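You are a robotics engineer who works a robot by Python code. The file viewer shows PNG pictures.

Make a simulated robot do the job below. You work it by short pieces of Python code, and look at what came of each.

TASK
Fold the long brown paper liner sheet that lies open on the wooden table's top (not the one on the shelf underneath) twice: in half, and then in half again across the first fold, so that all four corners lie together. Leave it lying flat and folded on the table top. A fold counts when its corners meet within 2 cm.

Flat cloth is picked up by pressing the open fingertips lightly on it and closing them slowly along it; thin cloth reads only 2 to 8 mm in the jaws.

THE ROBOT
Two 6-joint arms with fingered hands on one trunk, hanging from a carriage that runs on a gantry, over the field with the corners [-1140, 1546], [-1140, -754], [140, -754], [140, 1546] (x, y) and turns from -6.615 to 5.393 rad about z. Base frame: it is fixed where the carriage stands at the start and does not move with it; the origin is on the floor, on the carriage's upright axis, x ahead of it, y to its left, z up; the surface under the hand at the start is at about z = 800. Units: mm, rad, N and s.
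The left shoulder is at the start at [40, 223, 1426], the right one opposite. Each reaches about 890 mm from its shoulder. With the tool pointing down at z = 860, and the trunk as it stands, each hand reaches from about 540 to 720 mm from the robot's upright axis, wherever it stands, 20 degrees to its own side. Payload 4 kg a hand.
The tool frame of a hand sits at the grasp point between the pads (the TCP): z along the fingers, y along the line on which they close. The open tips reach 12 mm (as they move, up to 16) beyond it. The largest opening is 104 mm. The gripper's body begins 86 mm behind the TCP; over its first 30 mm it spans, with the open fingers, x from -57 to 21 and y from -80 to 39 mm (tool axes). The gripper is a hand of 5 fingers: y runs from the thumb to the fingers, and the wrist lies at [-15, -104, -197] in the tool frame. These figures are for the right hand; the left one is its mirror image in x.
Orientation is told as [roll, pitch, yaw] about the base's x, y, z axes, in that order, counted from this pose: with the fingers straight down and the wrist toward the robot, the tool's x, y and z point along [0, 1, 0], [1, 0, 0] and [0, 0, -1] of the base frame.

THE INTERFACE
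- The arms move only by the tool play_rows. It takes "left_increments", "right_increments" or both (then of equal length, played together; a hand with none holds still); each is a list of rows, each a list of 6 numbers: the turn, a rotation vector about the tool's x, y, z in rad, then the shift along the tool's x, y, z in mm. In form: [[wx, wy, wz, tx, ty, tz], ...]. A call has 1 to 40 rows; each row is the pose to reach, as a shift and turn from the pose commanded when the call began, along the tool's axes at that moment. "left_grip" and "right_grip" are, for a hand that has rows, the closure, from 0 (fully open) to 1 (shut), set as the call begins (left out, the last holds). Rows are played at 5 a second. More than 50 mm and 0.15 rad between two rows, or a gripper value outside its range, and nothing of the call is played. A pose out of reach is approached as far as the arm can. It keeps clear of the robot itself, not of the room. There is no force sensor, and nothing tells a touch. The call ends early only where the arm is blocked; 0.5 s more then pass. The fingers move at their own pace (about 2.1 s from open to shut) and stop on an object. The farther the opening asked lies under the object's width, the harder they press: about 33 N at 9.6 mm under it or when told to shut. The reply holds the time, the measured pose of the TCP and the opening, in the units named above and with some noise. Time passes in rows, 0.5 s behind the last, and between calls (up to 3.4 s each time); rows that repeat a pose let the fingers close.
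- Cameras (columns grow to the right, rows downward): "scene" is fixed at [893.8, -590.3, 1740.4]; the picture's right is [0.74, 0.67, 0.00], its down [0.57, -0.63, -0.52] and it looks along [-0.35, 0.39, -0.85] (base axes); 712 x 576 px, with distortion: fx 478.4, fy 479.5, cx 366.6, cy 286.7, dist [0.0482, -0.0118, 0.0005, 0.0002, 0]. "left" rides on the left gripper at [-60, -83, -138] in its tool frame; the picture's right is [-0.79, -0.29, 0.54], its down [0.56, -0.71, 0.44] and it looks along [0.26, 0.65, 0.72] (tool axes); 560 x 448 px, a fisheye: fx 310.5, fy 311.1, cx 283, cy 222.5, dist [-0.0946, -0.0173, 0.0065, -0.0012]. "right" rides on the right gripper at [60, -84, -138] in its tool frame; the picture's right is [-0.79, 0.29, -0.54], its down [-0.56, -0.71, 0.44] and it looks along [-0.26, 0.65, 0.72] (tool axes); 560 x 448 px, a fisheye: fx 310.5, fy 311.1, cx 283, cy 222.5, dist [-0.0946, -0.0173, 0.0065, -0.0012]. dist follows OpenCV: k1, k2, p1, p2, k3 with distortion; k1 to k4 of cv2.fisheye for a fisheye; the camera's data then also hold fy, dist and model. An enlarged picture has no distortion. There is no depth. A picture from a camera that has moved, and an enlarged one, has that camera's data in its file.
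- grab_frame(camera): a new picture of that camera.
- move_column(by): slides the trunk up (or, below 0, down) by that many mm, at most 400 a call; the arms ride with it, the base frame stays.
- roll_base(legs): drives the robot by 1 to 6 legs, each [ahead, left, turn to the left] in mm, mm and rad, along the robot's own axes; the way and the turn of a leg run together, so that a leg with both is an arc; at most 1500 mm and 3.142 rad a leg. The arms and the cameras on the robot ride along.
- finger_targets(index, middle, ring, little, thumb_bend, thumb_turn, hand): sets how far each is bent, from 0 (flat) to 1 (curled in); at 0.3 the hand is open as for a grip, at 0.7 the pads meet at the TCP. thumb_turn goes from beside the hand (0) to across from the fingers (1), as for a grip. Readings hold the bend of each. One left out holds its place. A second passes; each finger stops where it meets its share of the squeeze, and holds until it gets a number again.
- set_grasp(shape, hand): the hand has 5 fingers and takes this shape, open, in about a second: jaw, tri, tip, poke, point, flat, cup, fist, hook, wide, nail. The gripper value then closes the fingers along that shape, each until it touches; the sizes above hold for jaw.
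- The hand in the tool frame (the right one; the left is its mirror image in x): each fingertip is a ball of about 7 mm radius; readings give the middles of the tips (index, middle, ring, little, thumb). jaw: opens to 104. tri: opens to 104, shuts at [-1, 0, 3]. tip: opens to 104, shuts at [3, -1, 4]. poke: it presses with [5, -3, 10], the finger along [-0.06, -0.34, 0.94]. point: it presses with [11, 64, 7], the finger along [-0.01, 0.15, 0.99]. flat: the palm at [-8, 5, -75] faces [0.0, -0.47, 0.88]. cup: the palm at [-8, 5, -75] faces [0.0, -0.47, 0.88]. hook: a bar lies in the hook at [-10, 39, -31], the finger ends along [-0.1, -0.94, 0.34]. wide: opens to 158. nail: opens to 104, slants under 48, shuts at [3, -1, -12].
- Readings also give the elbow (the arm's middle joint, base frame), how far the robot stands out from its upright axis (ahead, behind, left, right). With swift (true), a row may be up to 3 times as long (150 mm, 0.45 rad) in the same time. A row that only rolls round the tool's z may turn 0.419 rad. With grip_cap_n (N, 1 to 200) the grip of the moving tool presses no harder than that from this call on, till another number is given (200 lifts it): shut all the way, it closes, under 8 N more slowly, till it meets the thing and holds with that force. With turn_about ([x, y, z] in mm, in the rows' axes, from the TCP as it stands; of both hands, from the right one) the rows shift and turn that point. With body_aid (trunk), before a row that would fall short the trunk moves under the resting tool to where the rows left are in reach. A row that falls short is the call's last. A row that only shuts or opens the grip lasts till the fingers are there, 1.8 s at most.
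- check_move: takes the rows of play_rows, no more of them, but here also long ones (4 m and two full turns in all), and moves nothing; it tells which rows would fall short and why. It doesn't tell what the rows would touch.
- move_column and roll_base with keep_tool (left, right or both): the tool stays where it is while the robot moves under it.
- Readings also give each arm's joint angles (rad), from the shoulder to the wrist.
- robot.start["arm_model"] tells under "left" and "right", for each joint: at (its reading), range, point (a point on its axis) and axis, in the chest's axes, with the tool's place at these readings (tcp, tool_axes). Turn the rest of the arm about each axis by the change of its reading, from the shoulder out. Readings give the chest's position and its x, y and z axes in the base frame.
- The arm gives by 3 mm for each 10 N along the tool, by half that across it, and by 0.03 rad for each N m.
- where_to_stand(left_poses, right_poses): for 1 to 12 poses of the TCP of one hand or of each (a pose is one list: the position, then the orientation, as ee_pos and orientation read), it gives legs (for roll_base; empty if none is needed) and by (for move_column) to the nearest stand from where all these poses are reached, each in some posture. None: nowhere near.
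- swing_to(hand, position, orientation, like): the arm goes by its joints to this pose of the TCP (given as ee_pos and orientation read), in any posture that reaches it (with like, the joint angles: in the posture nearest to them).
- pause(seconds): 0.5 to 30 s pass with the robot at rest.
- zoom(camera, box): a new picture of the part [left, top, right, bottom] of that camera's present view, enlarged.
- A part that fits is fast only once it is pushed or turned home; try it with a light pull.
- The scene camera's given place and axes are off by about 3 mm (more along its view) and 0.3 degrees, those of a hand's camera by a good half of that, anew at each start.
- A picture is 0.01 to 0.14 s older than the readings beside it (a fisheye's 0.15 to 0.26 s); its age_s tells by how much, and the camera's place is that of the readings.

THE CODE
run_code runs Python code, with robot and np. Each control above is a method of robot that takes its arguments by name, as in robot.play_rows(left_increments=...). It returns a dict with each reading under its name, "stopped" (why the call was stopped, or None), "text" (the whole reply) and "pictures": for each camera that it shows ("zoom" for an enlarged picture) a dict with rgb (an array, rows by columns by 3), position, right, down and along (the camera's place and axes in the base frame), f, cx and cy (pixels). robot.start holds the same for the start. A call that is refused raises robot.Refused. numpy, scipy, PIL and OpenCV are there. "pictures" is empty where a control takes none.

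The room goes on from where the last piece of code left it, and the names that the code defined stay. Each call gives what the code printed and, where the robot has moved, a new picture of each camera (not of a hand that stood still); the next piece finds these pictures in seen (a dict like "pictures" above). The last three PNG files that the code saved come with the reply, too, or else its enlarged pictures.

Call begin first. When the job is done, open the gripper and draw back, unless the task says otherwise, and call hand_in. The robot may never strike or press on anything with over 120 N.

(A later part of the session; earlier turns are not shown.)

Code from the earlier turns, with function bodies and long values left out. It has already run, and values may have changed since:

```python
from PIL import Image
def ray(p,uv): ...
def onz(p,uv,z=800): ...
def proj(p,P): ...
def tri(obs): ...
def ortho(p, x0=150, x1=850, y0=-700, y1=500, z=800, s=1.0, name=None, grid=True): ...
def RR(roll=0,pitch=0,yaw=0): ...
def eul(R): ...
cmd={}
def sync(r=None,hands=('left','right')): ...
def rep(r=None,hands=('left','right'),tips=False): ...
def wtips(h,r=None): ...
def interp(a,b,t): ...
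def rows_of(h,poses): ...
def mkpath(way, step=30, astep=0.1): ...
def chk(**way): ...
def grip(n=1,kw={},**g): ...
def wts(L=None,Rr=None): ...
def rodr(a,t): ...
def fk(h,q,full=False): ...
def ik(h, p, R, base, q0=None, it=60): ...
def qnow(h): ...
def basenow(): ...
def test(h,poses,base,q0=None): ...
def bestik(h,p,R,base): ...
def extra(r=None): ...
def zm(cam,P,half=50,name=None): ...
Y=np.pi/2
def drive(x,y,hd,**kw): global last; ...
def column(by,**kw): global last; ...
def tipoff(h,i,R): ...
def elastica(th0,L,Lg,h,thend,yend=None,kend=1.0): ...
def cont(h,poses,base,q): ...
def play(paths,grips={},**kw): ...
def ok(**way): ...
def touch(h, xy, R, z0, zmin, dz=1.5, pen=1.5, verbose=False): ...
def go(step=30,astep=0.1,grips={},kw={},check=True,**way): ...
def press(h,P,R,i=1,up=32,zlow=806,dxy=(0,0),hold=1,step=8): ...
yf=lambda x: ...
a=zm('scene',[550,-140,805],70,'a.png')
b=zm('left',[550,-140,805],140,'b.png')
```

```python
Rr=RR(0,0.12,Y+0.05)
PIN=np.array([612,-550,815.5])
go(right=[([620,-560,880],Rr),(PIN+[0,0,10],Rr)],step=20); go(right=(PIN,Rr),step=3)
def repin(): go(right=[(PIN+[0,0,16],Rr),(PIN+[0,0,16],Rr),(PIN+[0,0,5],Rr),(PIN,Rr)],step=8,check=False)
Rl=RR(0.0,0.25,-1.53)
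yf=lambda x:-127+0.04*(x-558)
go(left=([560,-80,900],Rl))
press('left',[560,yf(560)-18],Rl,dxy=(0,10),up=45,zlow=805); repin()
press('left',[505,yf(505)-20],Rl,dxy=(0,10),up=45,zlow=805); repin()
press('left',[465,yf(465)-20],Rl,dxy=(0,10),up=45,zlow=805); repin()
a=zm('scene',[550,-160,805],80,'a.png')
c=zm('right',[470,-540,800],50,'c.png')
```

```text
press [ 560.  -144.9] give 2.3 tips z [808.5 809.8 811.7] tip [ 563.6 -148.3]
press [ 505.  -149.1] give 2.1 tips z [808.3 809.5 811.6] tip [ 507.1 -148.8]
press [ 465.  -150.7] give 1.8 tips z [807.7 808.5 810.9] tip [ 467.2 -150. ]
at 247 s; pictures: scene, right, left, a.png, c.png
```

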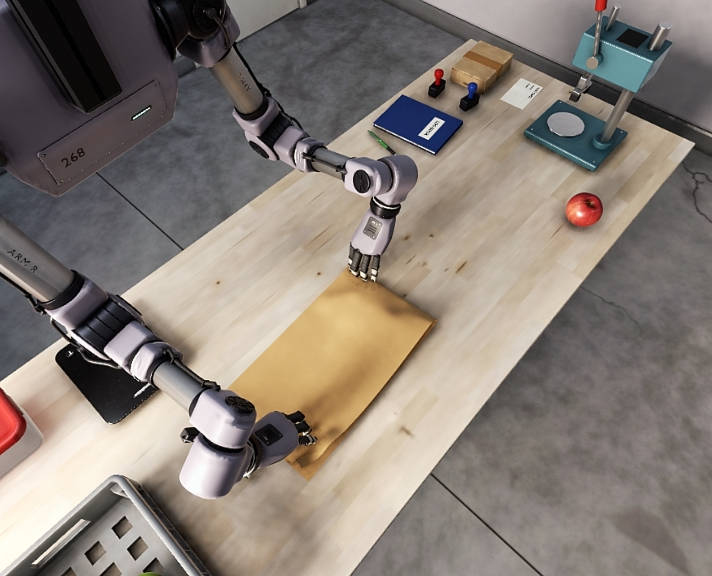

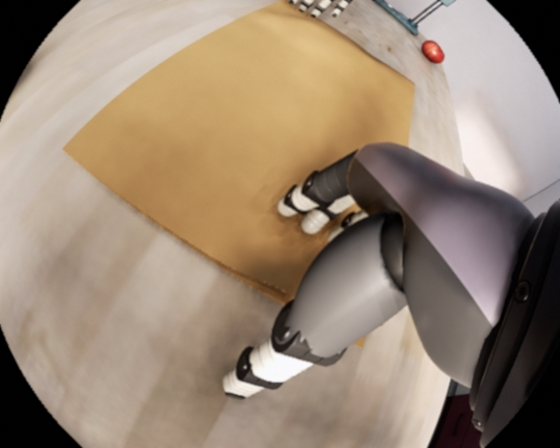

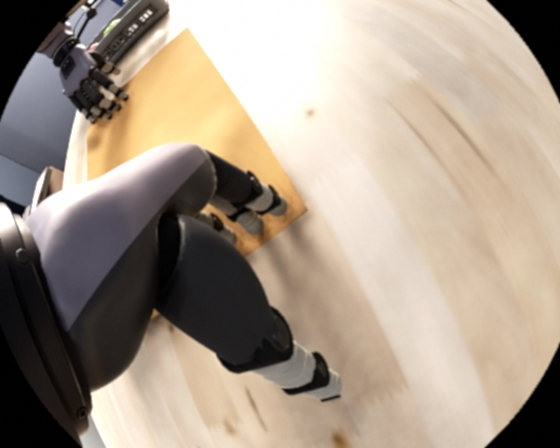

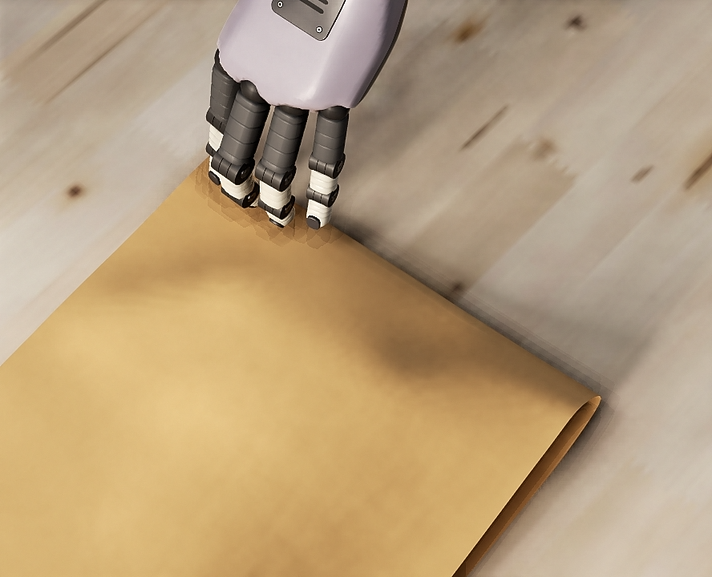

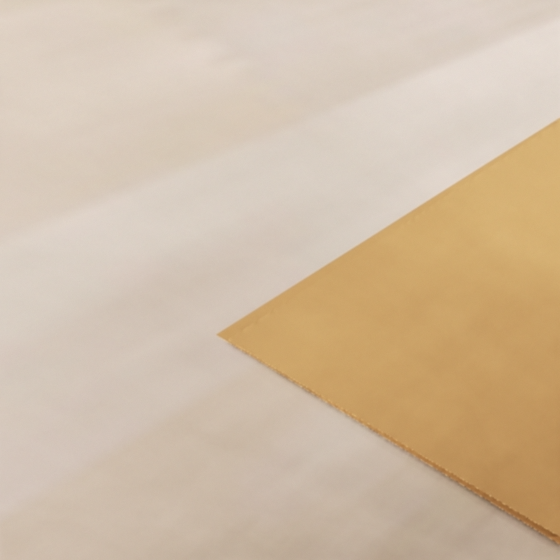

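```python
N=onz(seen['left'],[[307,211]],801)[0]; print(N, onz(a,[[600,398]],815))
yf=lambda x:N[1]+0.03*(x-N[0])
for x in (460,497,534,571,608,645,672):
    press('left',[x,yf(x)-15],Rl,dxy=(0,7),up=35,zlow=804,hold=2)
repin()
a=zm('scene',[550,-160,805],80,'a.png')
go(left=[(cmd['left'][0]+[0,0,45],None),([700,-40,900],RR(0,0.0,-1.5))])
b=zm('scene',[550,-160,805],80,'b.png')
```

```text
[ 431.4 -141.4  801. ] [[ 681.4 -129.6  815. ]]
press [ 460.  -155.5] give 2.1 tips z [808.4 809.5 811.3] tip [ 460.7 -158.1]
press [ 497.  -154.4] give 3.6 tips z [807.9 808.4 811. ] tip [ 498.7 -155.2]
press [ 534.  -153.3] give 3.5 tips z [808.1 809.3 811.1] tip [ 536.4 -155.8]
press [ 571.  -152.2] give 3.5 tips z [807.6 808.9 810.8] tip [ 571.2 -155.7]
press [ 608.  -151.1] give 3.2 tips z [807.1 807.7 810.1] tip [ 611.2 -152.6]
press [ 645. -150.] give 2.4 tips z [807.  807.9 810.2] tip [ 647.4 -151.8]
press [ 672.  -149.2] give 4.1 tips z [808.3 808.5 811.4] tip [ 676.6 -152.7]
at 273 s; pictures: scene, left, a.png, b.png
```

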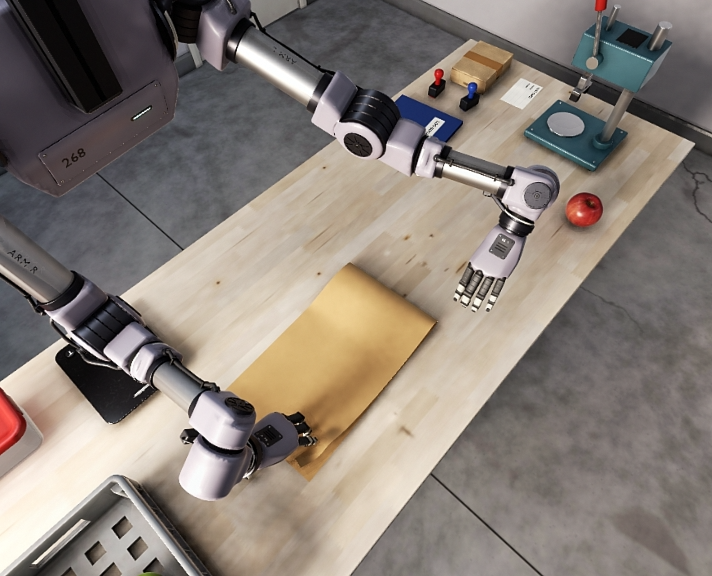

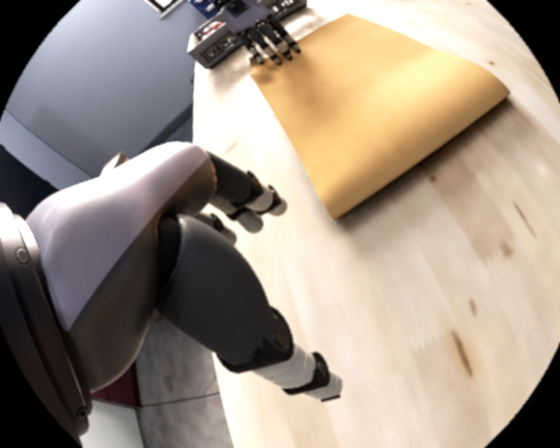

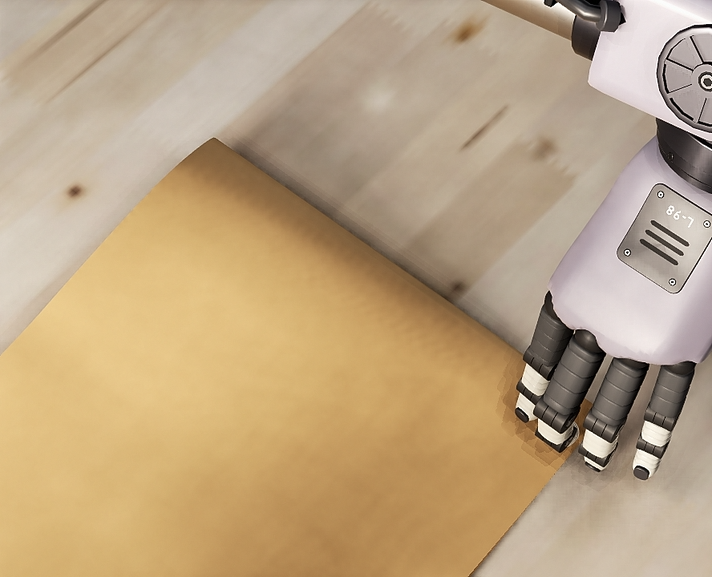

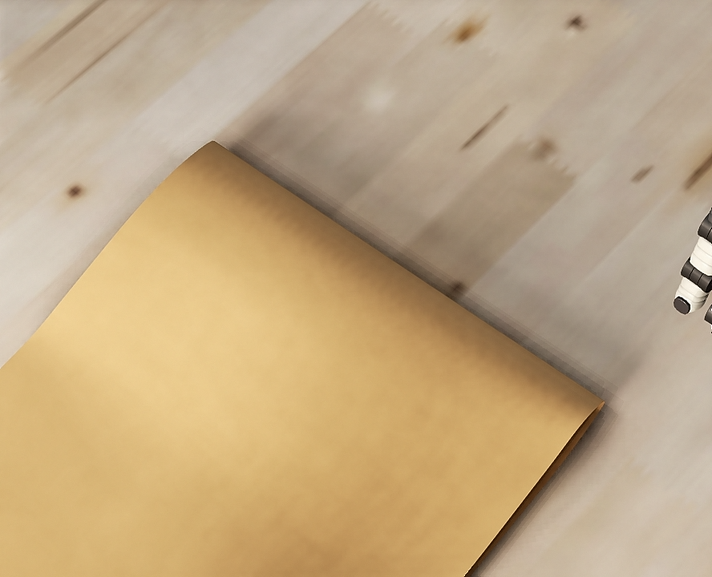

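```python
go(right=[(cmd['right'][0]+[0,0,40],None),([700,-660,930],None)],step=15)
Rv=RR(0,-0.6,-0.9)
go(left=[([480,-20,900],RR(0,-0.3,-1.2)),([370,-90,850],Rv)])
b=zm('left',[450,-220,805],110,'b.png')
a=zm('scene',[570,-545,800],70,'a.png')
sc=robot.grab_frame(camera='scene')['pictures']['scene']
ortho(sc,x0=380,x1=780,y0=-640,y1=-40,s=1.6,name='o.png');
```

```text
at 279 s; pictures: scene, right, left, b.png, a.png, o.png
```

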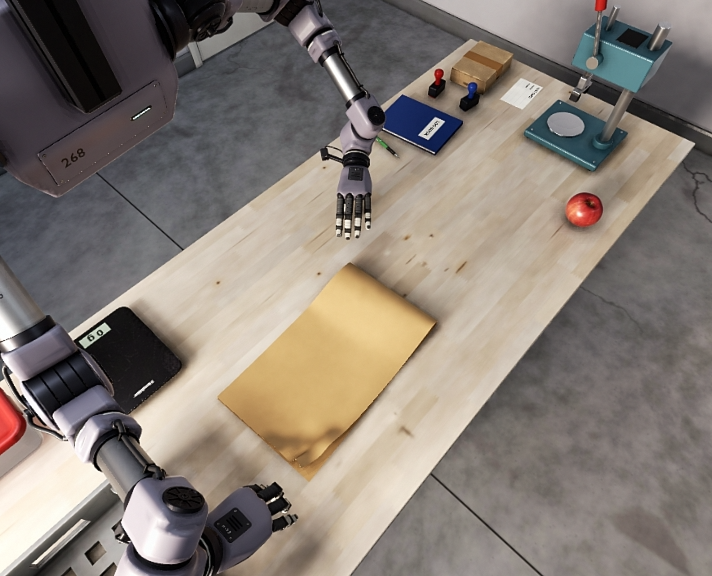

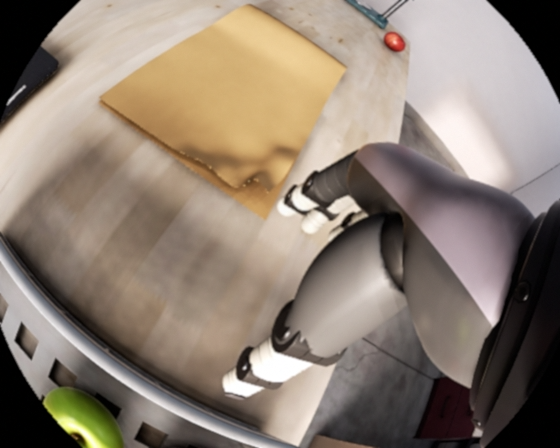

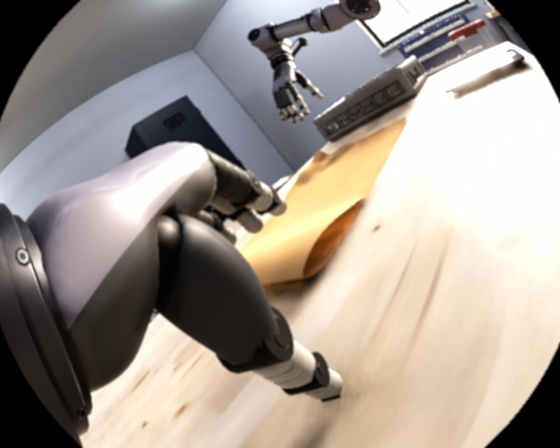

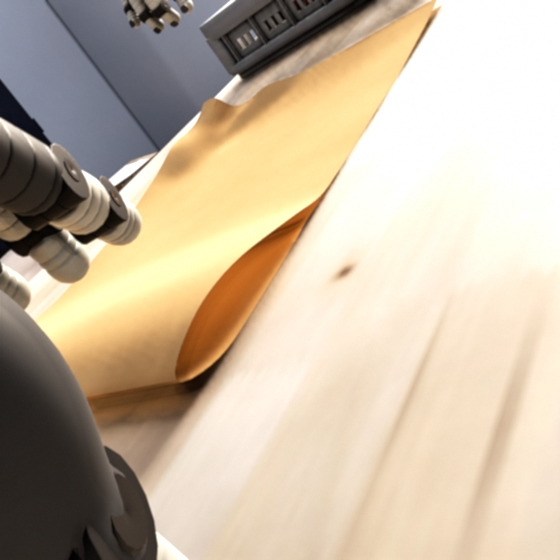

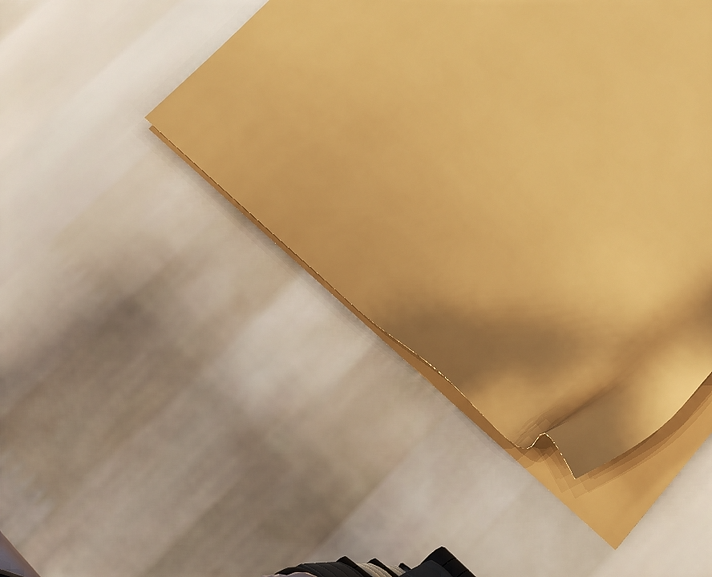

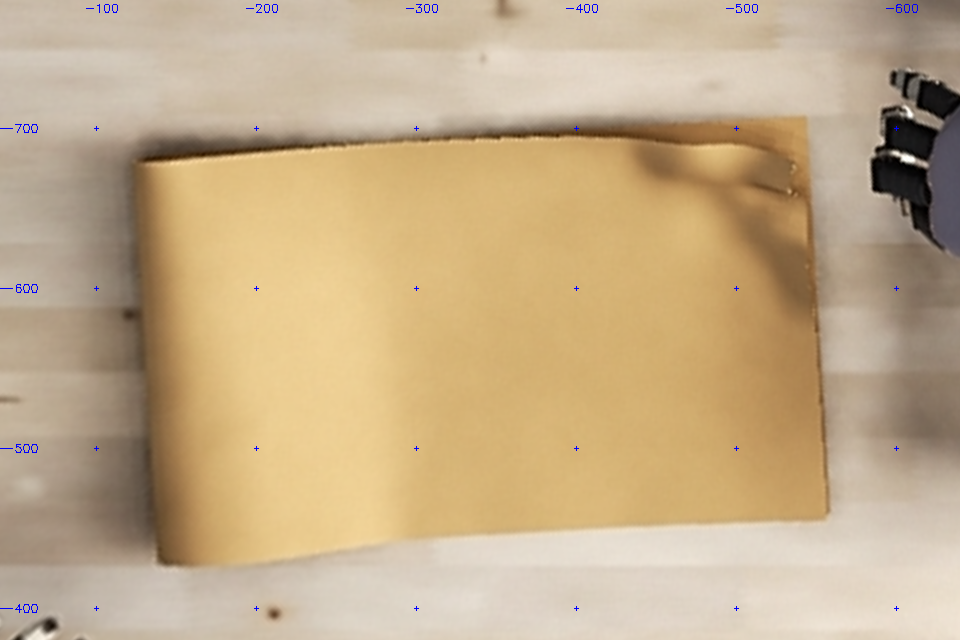

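```python
b0=b; VIEW=(np.array([370,-90,850.]),Rv)
go(left=[([400,-70,900],RR(0,-0.3,-1.2)),([450,-90,900],Rl)])
for x in (462,502):
    press('left',[x,yf(x)-17],Rl,dxy=(0,7),up=40,zlow=801,hold=2)
    last=robot.pause(seconds=12); rep(hands=['left'])
a=zm('left',[450,-150,805],70,'a.png')
go(left=[(cmd['left'][0]+[0,0,50],None),([400,-70,900],RR(0,-0.3,-1.2)),VIEW])
b=zm('left',[450,-220,805],110,'b.png')
```

```text
press [ 462.  -157.5] give 6.0 tips z [808.4 809.1 811.4] tip [ 464.3 -158.6]
left [ 452.6 -103.   824.6] d [ 2.5 -1.1  5.7] ori [0.004, 0.218, -1.538] w 98.5 bend [0.3, 0.3, 0.3, 0.31, 0.34, 0.98]
press [ 502.  -156.3] give 4.1 tips z [807.  808.3 810. ] tip [ 503.9 -158.6]
left [ 490.8 -101.3  824.3] d [ 1.6 -0.9  5.1] ori [0.008, 0.219, -1.538] w 97.8 bend [0.3, 0.3, 0.3, 0.31, 0.34, 0.98]
at 315 s; pictures: scene, a.png, b.png
```

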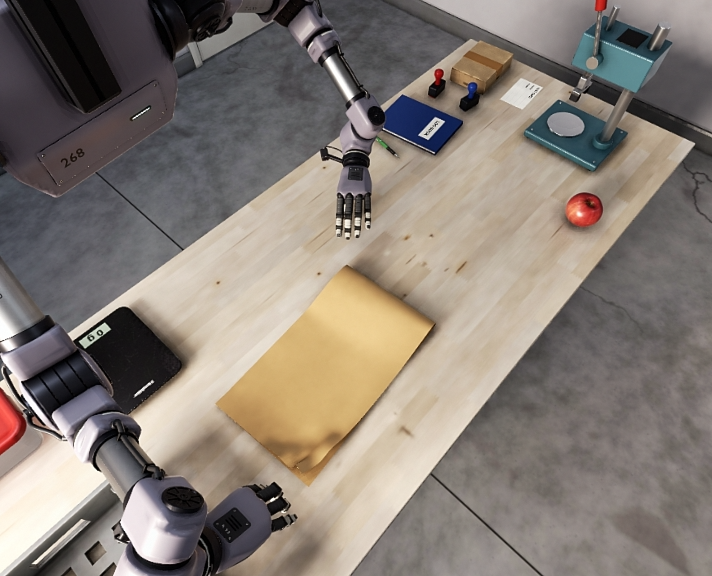

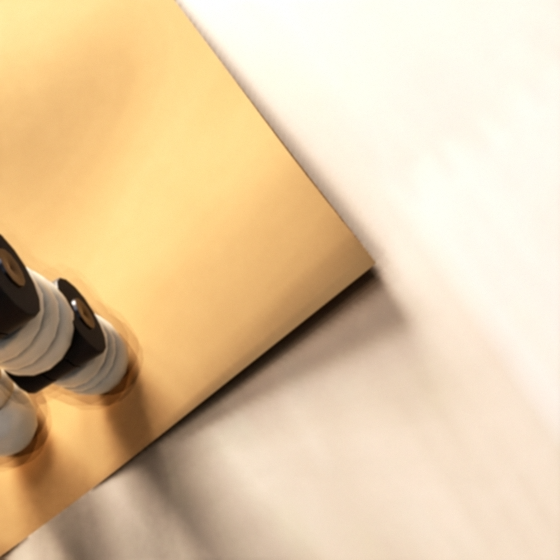

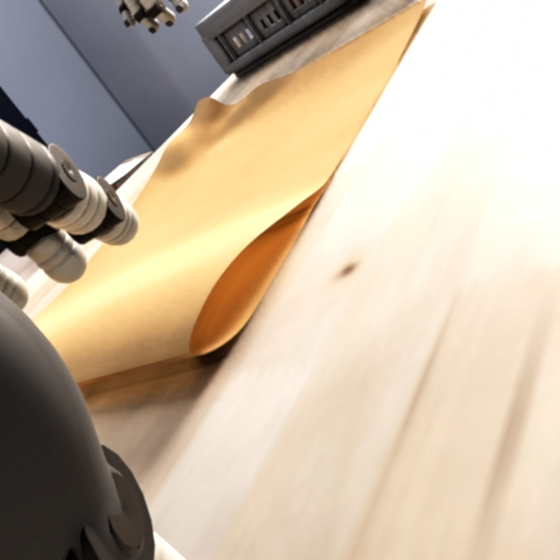

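```python
go(left=[([400,-40,910],RR(0,-0.3,-1.0)),([480,0,930],RR(0,0,0))])
sc=robot.grab_frame(camera='scene')['pictures']['scene']
ortho(sc,x0=0,x1=780,y0=-700,y1=300,s=1.2,name='o.png');
```

```text
left hand would fall short: row 1, 2 (row 1: joint 4 at its end (1 is at the shoulder); short by 10.0 mm and 0.035 rad; another posture of the arm reaches the last pose; with body_aid the robot looks 
Traceback (most recent call last):
  File "code57", line 2, in <module>
    go(left=[([400,-40,910],RR(0,-0.3,-1.0)),([480,0,930],RR(0,0,0))])
    ~~^^^^^^^^^^^^^^^^^^^^^^^^^^^^^^^^^^^^^^^^^^^^^^^^^^^^^^^^^^^^^^^^
  File "code36", line 6, in go
    if 'every row' not in t: print(t); raise RuntimeError('not in reach')
                                       ^^^^^^^^^^^^^^^^^^^^^^^^^^^^^^^^^^
RuntimeError: not in reach
at 315 s; pictures: scene
```

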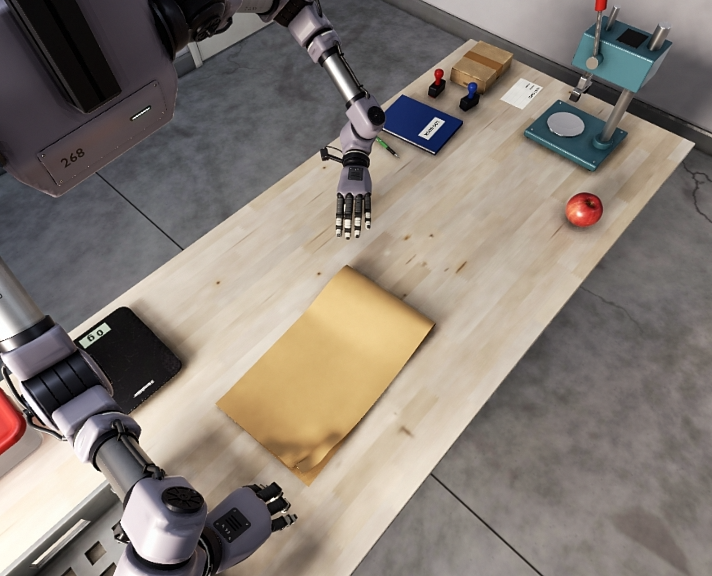

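```python
go(left=[([440,-60,900],RR(0,-0.3,-1.0)),([540,-60,930],RR(0,0,0))])
sc=robot.grab_frame(camera='scene')['pictures']['scene']
ortho(sc,x0=0,x1=780,y0=-700,y1=300,s=1.2,name='o.png');
```

```text
at 319 s; pictures: scene, left, o.png
```

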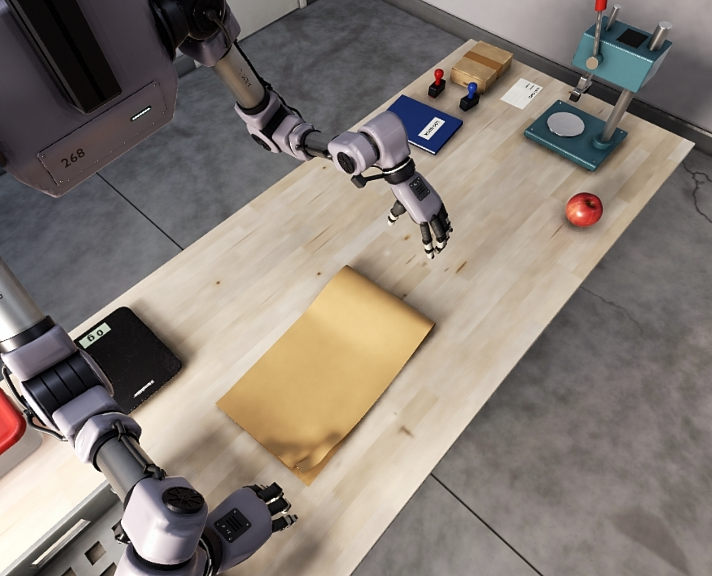

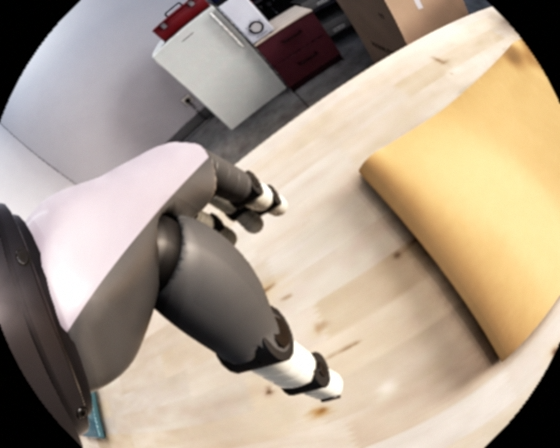

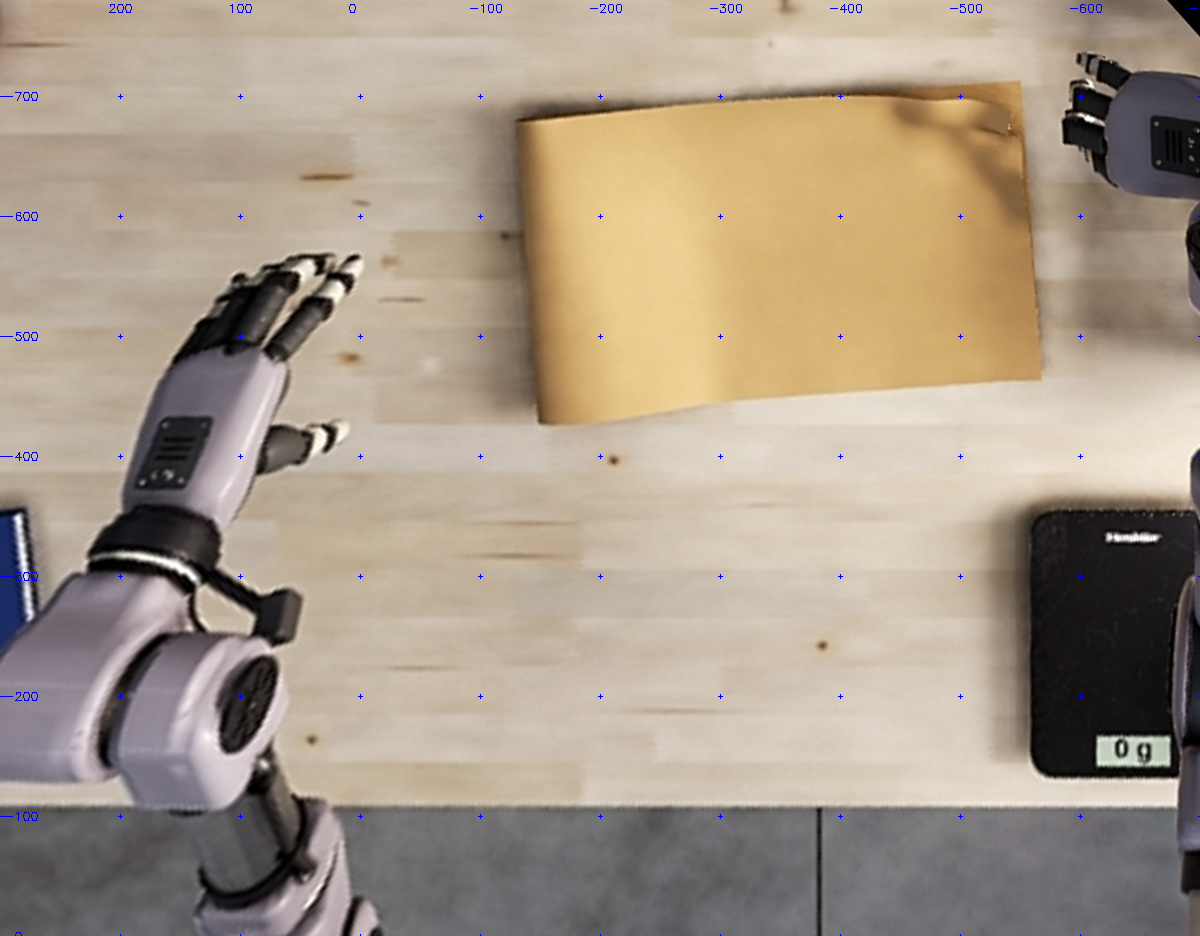

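```python
go(right=([680,-640,1010],RR(0,0,0.8)))
drive(-60,-430,0.0)
Rd=RR(0,-0.025,0.07)
go(left=([560,-168,880],Rd))
z=touch('left',[560,-168],Rd,818,808,dz=1,pen=0.8)
go(left=([520,-100,z],RR(0,-0.025,0.045)),step=8); rep(hands=['left'],tips=True)
```

```text
base [-64.6, -430.1, 0.006] [-61.5, -428.9, 1330.9] None
left [ 561.7 -168.3  817.5] d [ 1.7 -0.3  1.5] ori [0.0, -0.023, 0.069] w 98.9 bend [0.3, 0.3, 0.3, 0.31, 0.34, 0.98]
   tips [[620.0, -175.7, 815.6], [619.6, -154.1, 814.5], [618.2, -133.0, 818.4], [609.7, -110.8, 835.5], [502.0, -172.9, 814.6]]
left [520.7 -98.9 817.5] d [0.7 1.1 1.5] ori [0.0, -0.026, 0.043] w 98.9 bend [0.3, 0.3, 0.3, 0.31, 0.34, 0.98]
   tips [[578.8, -107.8, 815.8], [579.0, -86.2, 814.6], [578.1, -65.1, 818.5], [570.2, -42.6, 835.7], [460.9, -102.0, 814.4]]
at 331 s; pictures: scene, right, left
```

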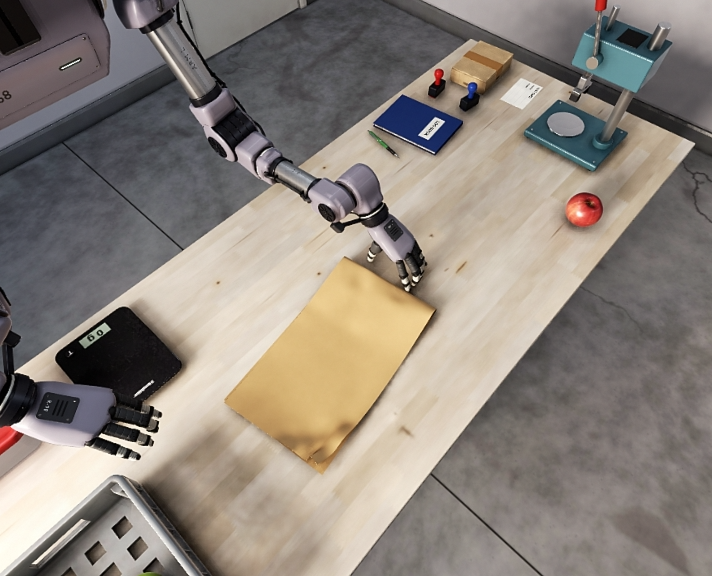

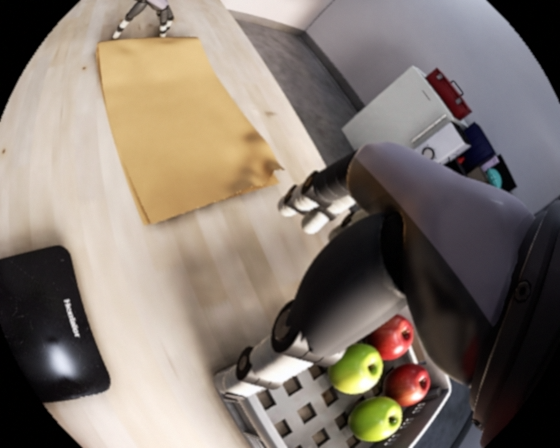

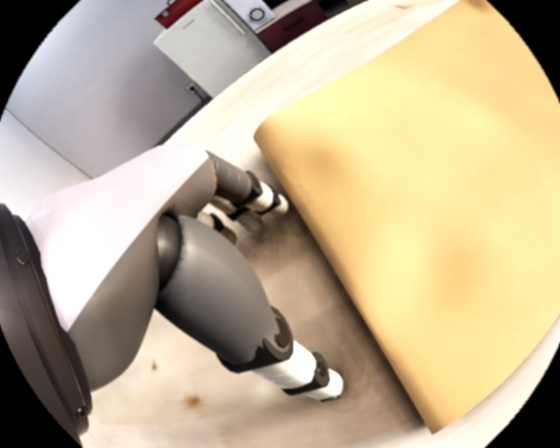

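```python
sc=seen['scene']; L=seen['left']
print(tri([(sc,[345,257]),(L,[434,434])]),tri([(sc,[436,310]),(L,[254,135])]))
K=onz(sc,[[224,401],[322,473]]); print(K)
e=(K[1]-K[0]); ang=np.arctan2(e[1],e[0]); print(ang)
C1=(K[0]+K[1])/2+415*np.array([-np.sin(ang),np.cos(ang),0]); print(C1)
```

```text
(array([ 410.5, -139.2,  803.6]), [2.7066945410304726, 2.706694541030321]) (array([ 665.2, -110.4,  817.4]), [1.6285267726089723, 1.628526772608841])
[[ 473.9 -552.5  800. ]
 [ 715.5 -516.9  800. ]]
0.146406620609648
[ 534.1 -124.1  800. ]
at 331 s; pictures: none, as the robot has not moved
```

```python
Rd=RR(0,-0.025,0.146)
go(left=[([520,-100,870],None),([540,-162,865],Rd)])
go(left=[([540,-157,820],Rd),([540,-157,810.5],Rd)],step=6); rep(hands=['left'],tips=True)
go(left=([515,-90,810.5],RR(0,-0.025,0.07)),step=6,astep=0.01); rep(hands=['left'],tips=True)
```

```text
left [ 540.4 -156.   811.3] d [0.4 1.  0.8] ori [-0.001, -0.025, 0.143] w 98.9 bend [0.3, 0.3, 0.3, 0.31, 0.34, 0.98]
   tips [[599.1, -158.7, 810.5], [597.1, -137.5, 808.4], [594.1, -116.6, 812.2], [584.0, -95.0, 829.3], [481.2, -165.0, 808.3]]
left [516.5 -89.1 810.2] d [ 1.5  0.9 -0.3] ori [0.001, -0.017, 0.073] w 94.1 bend [0.3, 0.3, 0.3, 0.31, 0.38, 0.98]
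   tips [[576.1, -95.8, 808.1], [574.4, -74.6, 806.8], [572.9, -53.6, 810.7], [564.4, -31.4, 827.9], [460.9, -93.2, 807.2]]
at 338 s; pictures: scene, left
```

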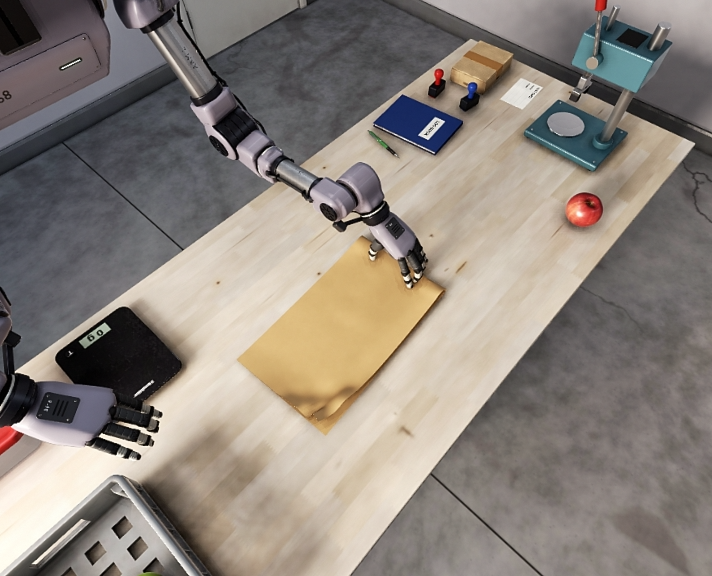

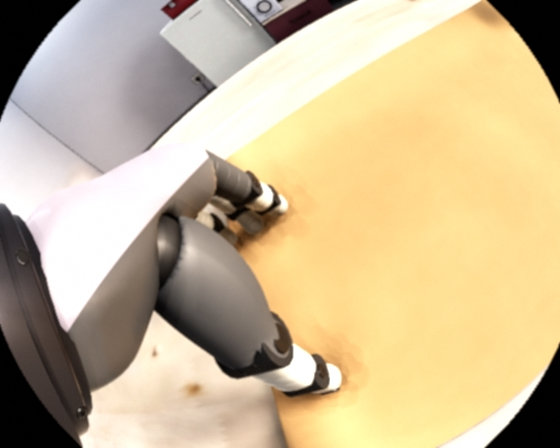

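```python
go(left=([410,40,811],RR(0,-0.02,0.0)),step=8,astep=0.01); rep(hands=['left'],tips=True)
sc=robot.grab_frame(camera='scene')['pictures']['scene']
ortho(sc,x0=50,x1=650,y0=-500,y1=200,s=1.4,name='o.png');
```

```text
left [410.8  39.6 811. ] d [ 0.8 -0.4  0. ] ori [-0.001, -0.016, 0.006] w 101.5 bend [0.3, 0.3, 0.3, 0.31, 0.32, 0.98]
   tips [[469.8, 29.0, 808.9], [469.5, 50.1, 807.5], [469.4, 71.3, 811.4], [462.5, 94.0, 828.6], [351.5, 38.8, 808.6]]
at 346 s; pictures: scene, left, o.png
```

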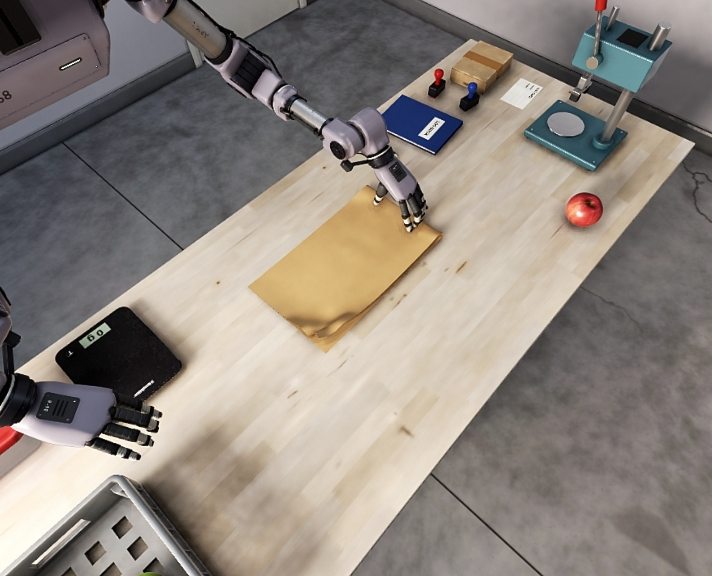

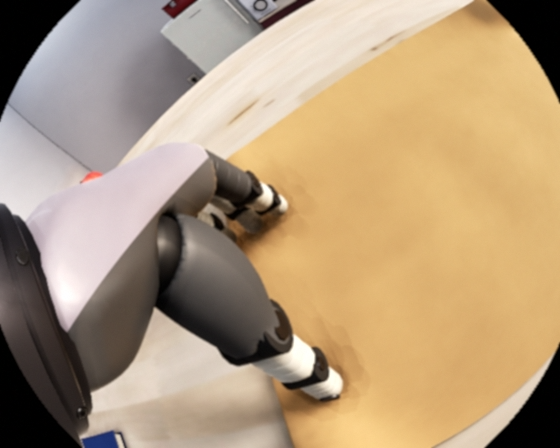

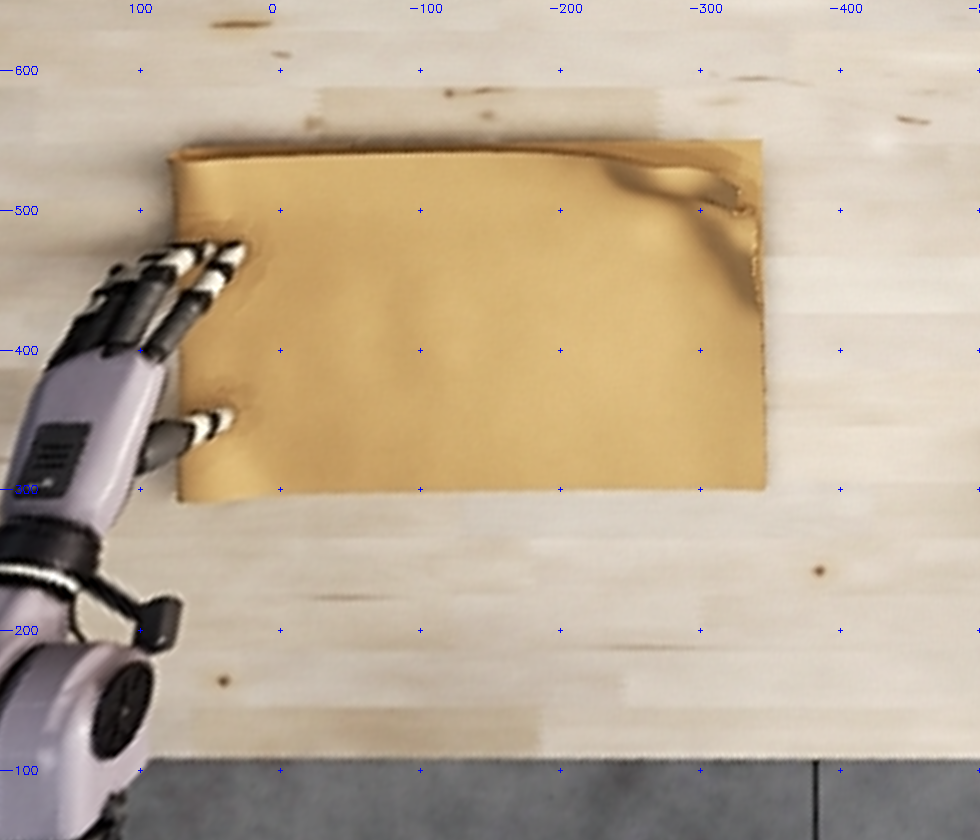

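```python
go(left=[([410,40,850],None),([480,-20,980],None)],step=15)
drive(30,-200,0.0)
Rq=RR(0,-0.6,Y)
go(right=[([640,-460,980],RR(0,-0.2,1.3)),([620,-430,850],Rq)])
v1=zm('right',[510,-335,810],70,'a.png')
go(right=([700,-400,850],RR(0,-0.6,Y+0.3)))
v2=zm('right',[510,-335,810],70,'b.png')
v3=zm('scene',[510,-305,810],35,'c.png')
```

```text
base [35.3, -195.6, 0.003] [33.4, -197.4, 1330.4] None
right hand would fall short: row 2 (row 2: the arm is stretched; short by 41.0 mm and 0.14 rad; the last pose is in reach with the trunk moved by -100.0 mm; with body_aid the robot looks for a place f
Traceback (most recent call last):
  File "code63", line 5, in <module>
    go(right=[([640,-460,980],RR(0,-0.2,1.3)),([620,-430,850],Rq)])
    ~~^^^^^^^^^^^^^^^^^^^^^^^^^^^^^^^^^^^^^^^^^^^^^^^^^^^^^^^^^^^^^
  File "code36", line 6, in go
    if 'every row' not in t: print(t); raise RuntimeError('not in reach')
                                       ^^^^^^^^^^^^^^^^^^^^^^^^^^^^^^^^^^
RuntimeError: not in reach
at 351 s; pictures: scene, right, left
```

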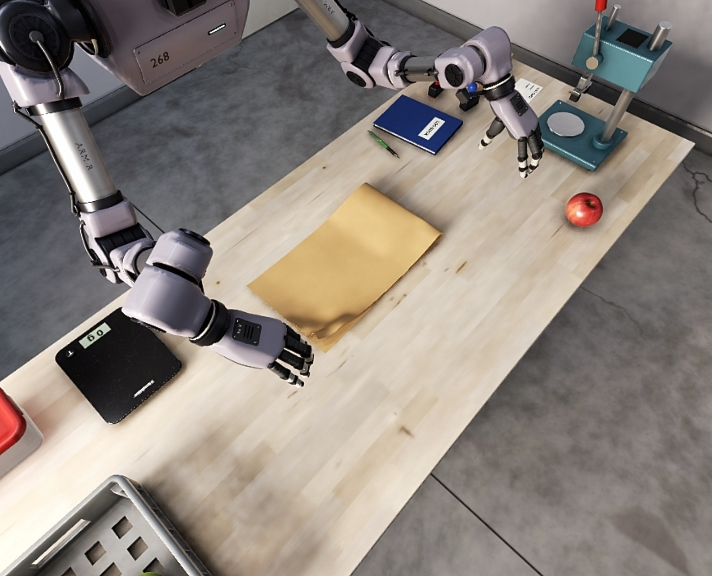

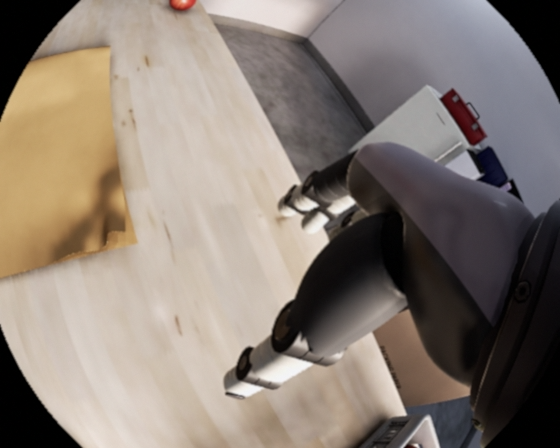

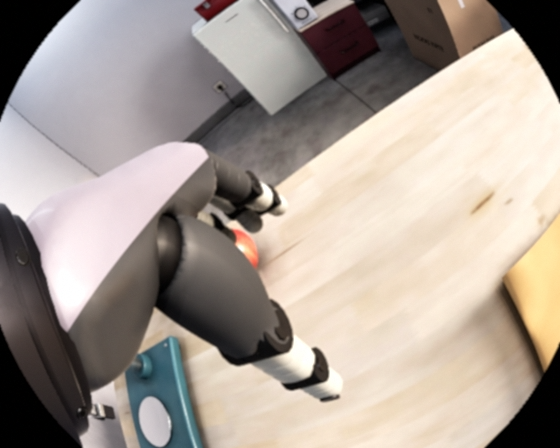

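```python
v0=zm('right',[510,-325,810],50)
go(left=([480,160,1000],None),right=([640,-440,1000],None),grips={'right':0.7})
drive(130,-200,0.0)
Rq=RR(0,-0.6,Y)
go(right=[([640,-440,960],RR(0,-0.2,1.3)),([600,-385,840],Rq)])
v1=zm('right',[510,-335,810],80,'a.png')
go(right=([690,-345,840],RR(0,-0.6,Y+0.45)))
v2=zm('right',[520,-315,810],80,'b.png')
v3=zm('scene',[510,-305,810],35,'c.png')
```

```text
base [127.2, -202.4, 0.004] [129.1, -201.1, 1331.3] None
right hand would fall short: row 1 (row 1: the arm is stretched; short by 53.0 mm and 0.244 rad; no clear posture reaches the last pose from here; with body_aid the robot looks for a place from which 
Traceback (most recent call last):
  File "code64", line 8, in <module>
    go(right=([690,-345,840],RR(0,-0.6,Y+0.45)))
    ~~^^^^^^^^^^^^^^^^^^^^^^^^^^^^^^^^^^^^^^^^^^
  File "code36", line 6, in go
    if 'every row' not in t: print(t); raise RuntimeError('not in reach')
                                       ^^^^^^^^^^^^^^^^^^^^^^^^^^^^^^^^^^
RuntimeError: not in reach
at 357 s; pictures: scene, right, left, a.png
```

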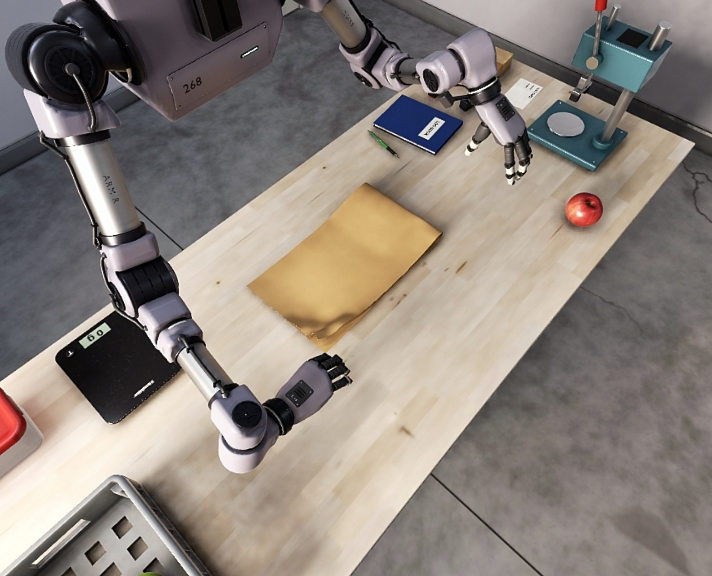

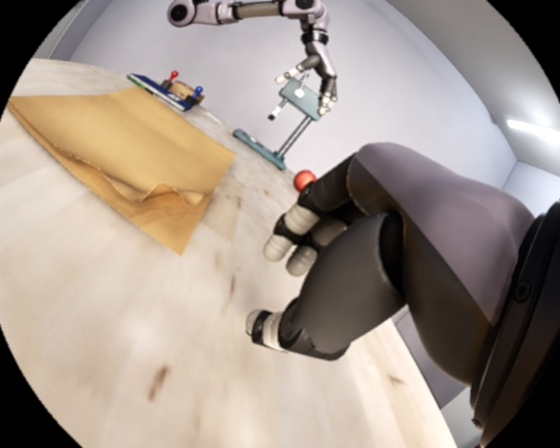

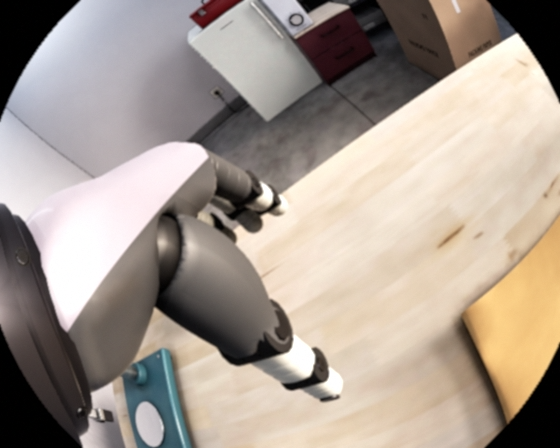

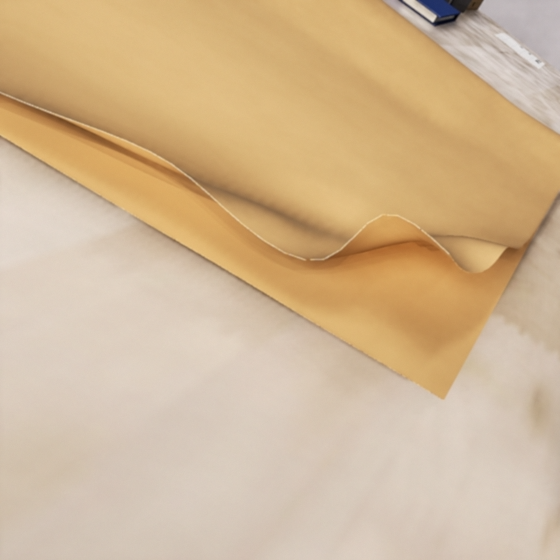

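```python
v3=zm('scene',[505,-300,810],36,'c.png')
Image.fromarray(v0['rgb']).save('b.png')
```

```text
at 357 s; pictures: c.png, b.png
```

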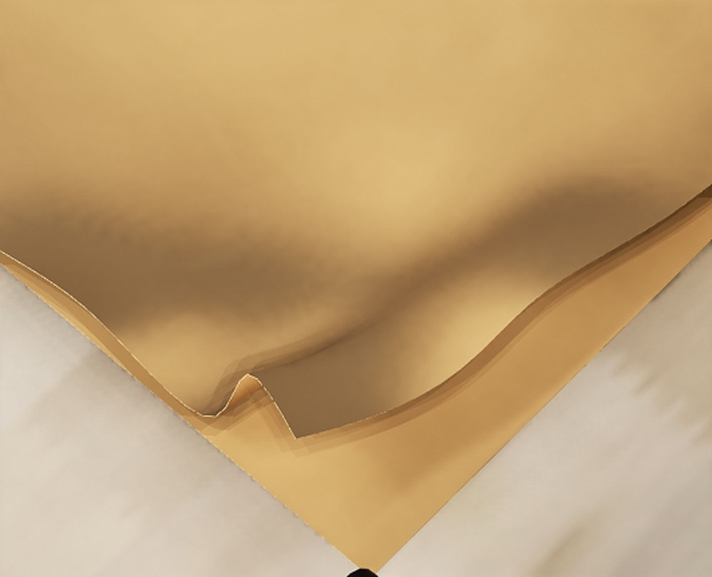

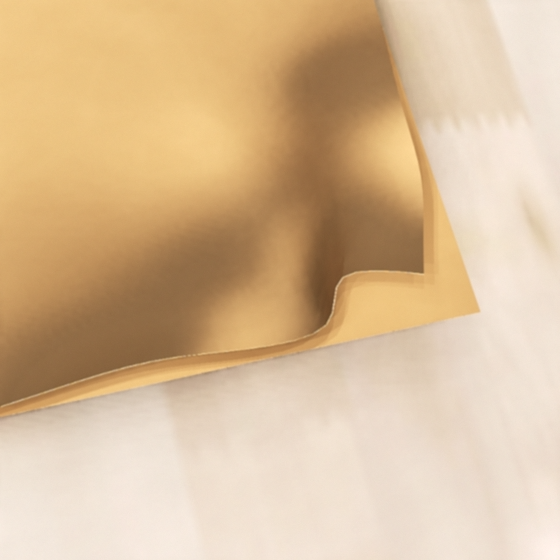

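```python
def dense(P,n=30):
    P=np.array(P,float); return np.vstack([np.linspace(P[i],P[i+1],n,endpoint=False) for i in range(len(P)-1)]+[P[-1:]])
def curve3d(pa,A,pb,Bc,zr=(798,850)):
    Bd=dense(Bc); out=[]
    for uv in A:
        zs=np.arange(zr[0],zr[1],0.25); P=np.vstack([onz(pa,[uv],z) for z in zs]); q=proj(pb,P)
        d=np.linalg.norm(q[:,None]-Bd[None],axis=2).min(1); i=d.argmin(); out.append([*P[i],d[i]])
    return np.array(out)
print('corner',tri([(v3,[297,438]),(v0,[424,273])]), proj(v1,tri([(v3,[297,438]),(v0,[424,273])])[0]))
print('bottom',tri([(v1,[445,399]),(v0,[479,311])]),onz(v3,[[368,575]]))
print('apex',tri([(v3,[249,374]),(v0,[346,275]),(v1,[388,214])]))
endv1=[[0,93],[70,117],[150,149],[200,182],[250,233],[290,256],[315,260],[340,250],[365,226],[388,214],[420,228]]
print(curve3d(v3,[[0,250],[50,280],[90,313],[130,355],[170,396],[200,414],[218,414],[235,392],[249,374],[270,392],[297,438]],v1,endv1))
longv1=[[420,228],[445,252],[470,272],[487,268],[505,248],[525,243]]
print(curve3d(v3,[[297,438],[350,427],[400,409],[450,378],[500,334],[550,290],[600,257],[660,223],[711,184]],v0,[[424,273],[424,220],[421,170],[410,120],[398,80],[385,35],[375,0]]))
```

```text
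corner (array([ 529.1, -339. ,  831.6]), [0.8042128303074891, 0.8042128303074155]) [[446.  271.7]]
bottom (array([ 548.2, -342.9,  801.3]), [0.009880680424789625, 0.009880680424727823]) [[ 551.  -343.7  800. ]]
apex (array([ 509.8, -336. ,  834. ]), [2.2527279672312974, 0.9548174129048983, 1.4489288460075762])
[[ 442.7 -347.6  816.5    0.6]
 [ 457.5 -346.   819.2    0.7]
 [ 469.7 -345.6  819.     0.7]
 [ 482.1 -345.9  815.8    0.9]
 [ 495.5 -346.8  815.5    0.4]
 [ 514.4 -352.4  841.8    0.4]
 [ 517.  -349.8  841.2    0.4]
 [ 515.  -343.1  838.8    0.3]
 [ 513.2 -337.5  836.5    0.3]
 [ 519.4 -337.4  836.2    8.7]
 [ 529.3 -339.8  831.5   52.1]]
[[ 529.1 -339.7  831.     5.3]
 [ 532.4 -328.1  823.     0.4]
 [ 535.9 -316.8  819.2    0.2]
 [ 538.6 -304.2  819.     0.7]
 [ 540.1 -290.1  821.3    0.5]
 [ 540.9 -275.3  821.8    0.4]
 [ 542.1 -260.8  818.2    0.7]
 [ 543.9 -243.7  812.5    0.5]
 [ 544.8 -228.   810.2    0.2]]
at 357 s; pictures: none, as the robot has not moved
```

```python
go(right=([590,-420,930],RR(0,0,Y)),left=([500,160,1000],None),grips={'right':0.0})
drive(100,-80,0.0)
column(60)
Ri=RR(-0.05,0.15,Y); 
print([ (Ri@np.array(t)).round(1) for t in last['right_fingertips']])
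print(ok(right=[([500,-290,900],Ri),([495,-290,820],Ri),([495,-390,820],Ri)]))
```

```text
left hand would fall short: row 1 (row 1: the arm can't take that pose from this posture; short by 10.0 mm and 0.0 rad; the last pose is in reach with the trunk moved by 50.0 mm; with body_aid the rob
Traceback (most recent call last):
  File "code67", line 2, in <module>
    go(right=([590,-420,930],RR(0,0,Y)),left=([500,160,1000],None),grips={'right':0.0})
    ~~^^^^^^^^^^^^^^^^^^^^^^^^^^^^^^^^^^^^^^^^^^^^^^^^^^^^^^^^^^^^^^^^^^^^^^^^^^^^^^^^^
  File "code36", line 6, in go
    if 'every row' not in t: print(t); raise RuntimeError('not in reach')
                                       ^^^^^^^^^^^^^^^^^^^^^^^^^^^^^^^^^^
RuntimeError: not in reach
at 357 s; pictures: scene
```

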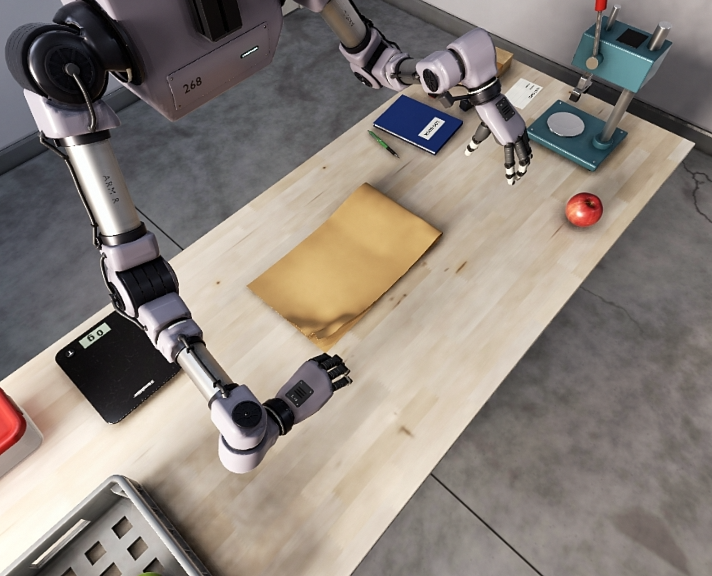

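```python
go(right=([590,-420,930],RR(0,0,Y)),grips={'right':0.0})
column(60)
drive(90,-80,0.0)
Ri=RR(-0.05,0.15,Y); 
print([ (Ri@np.array(t)).round(1) for t in last['right_fingertips']])
print(ok(right=[([500,-290,900],Ri),([495,-290,820],Ri),([495,-390,820],Ri)]))
```

```text
chest [128.9, -202.4, 1391.1] None
base [92.2, -80.3, -0.001] [90.8, -80.6, 1390.7] None
[array([-11. ,  55.9, -13.6]), array([ 11. ,  58. , -11.9]), array([31.3, 58.8, -8.2]), array([53.4, 57.8, 14.4]), array([ -0.3, -58.2,   7. ])]
every row is in reach
at 362 s; pictures: scene, right, left
```

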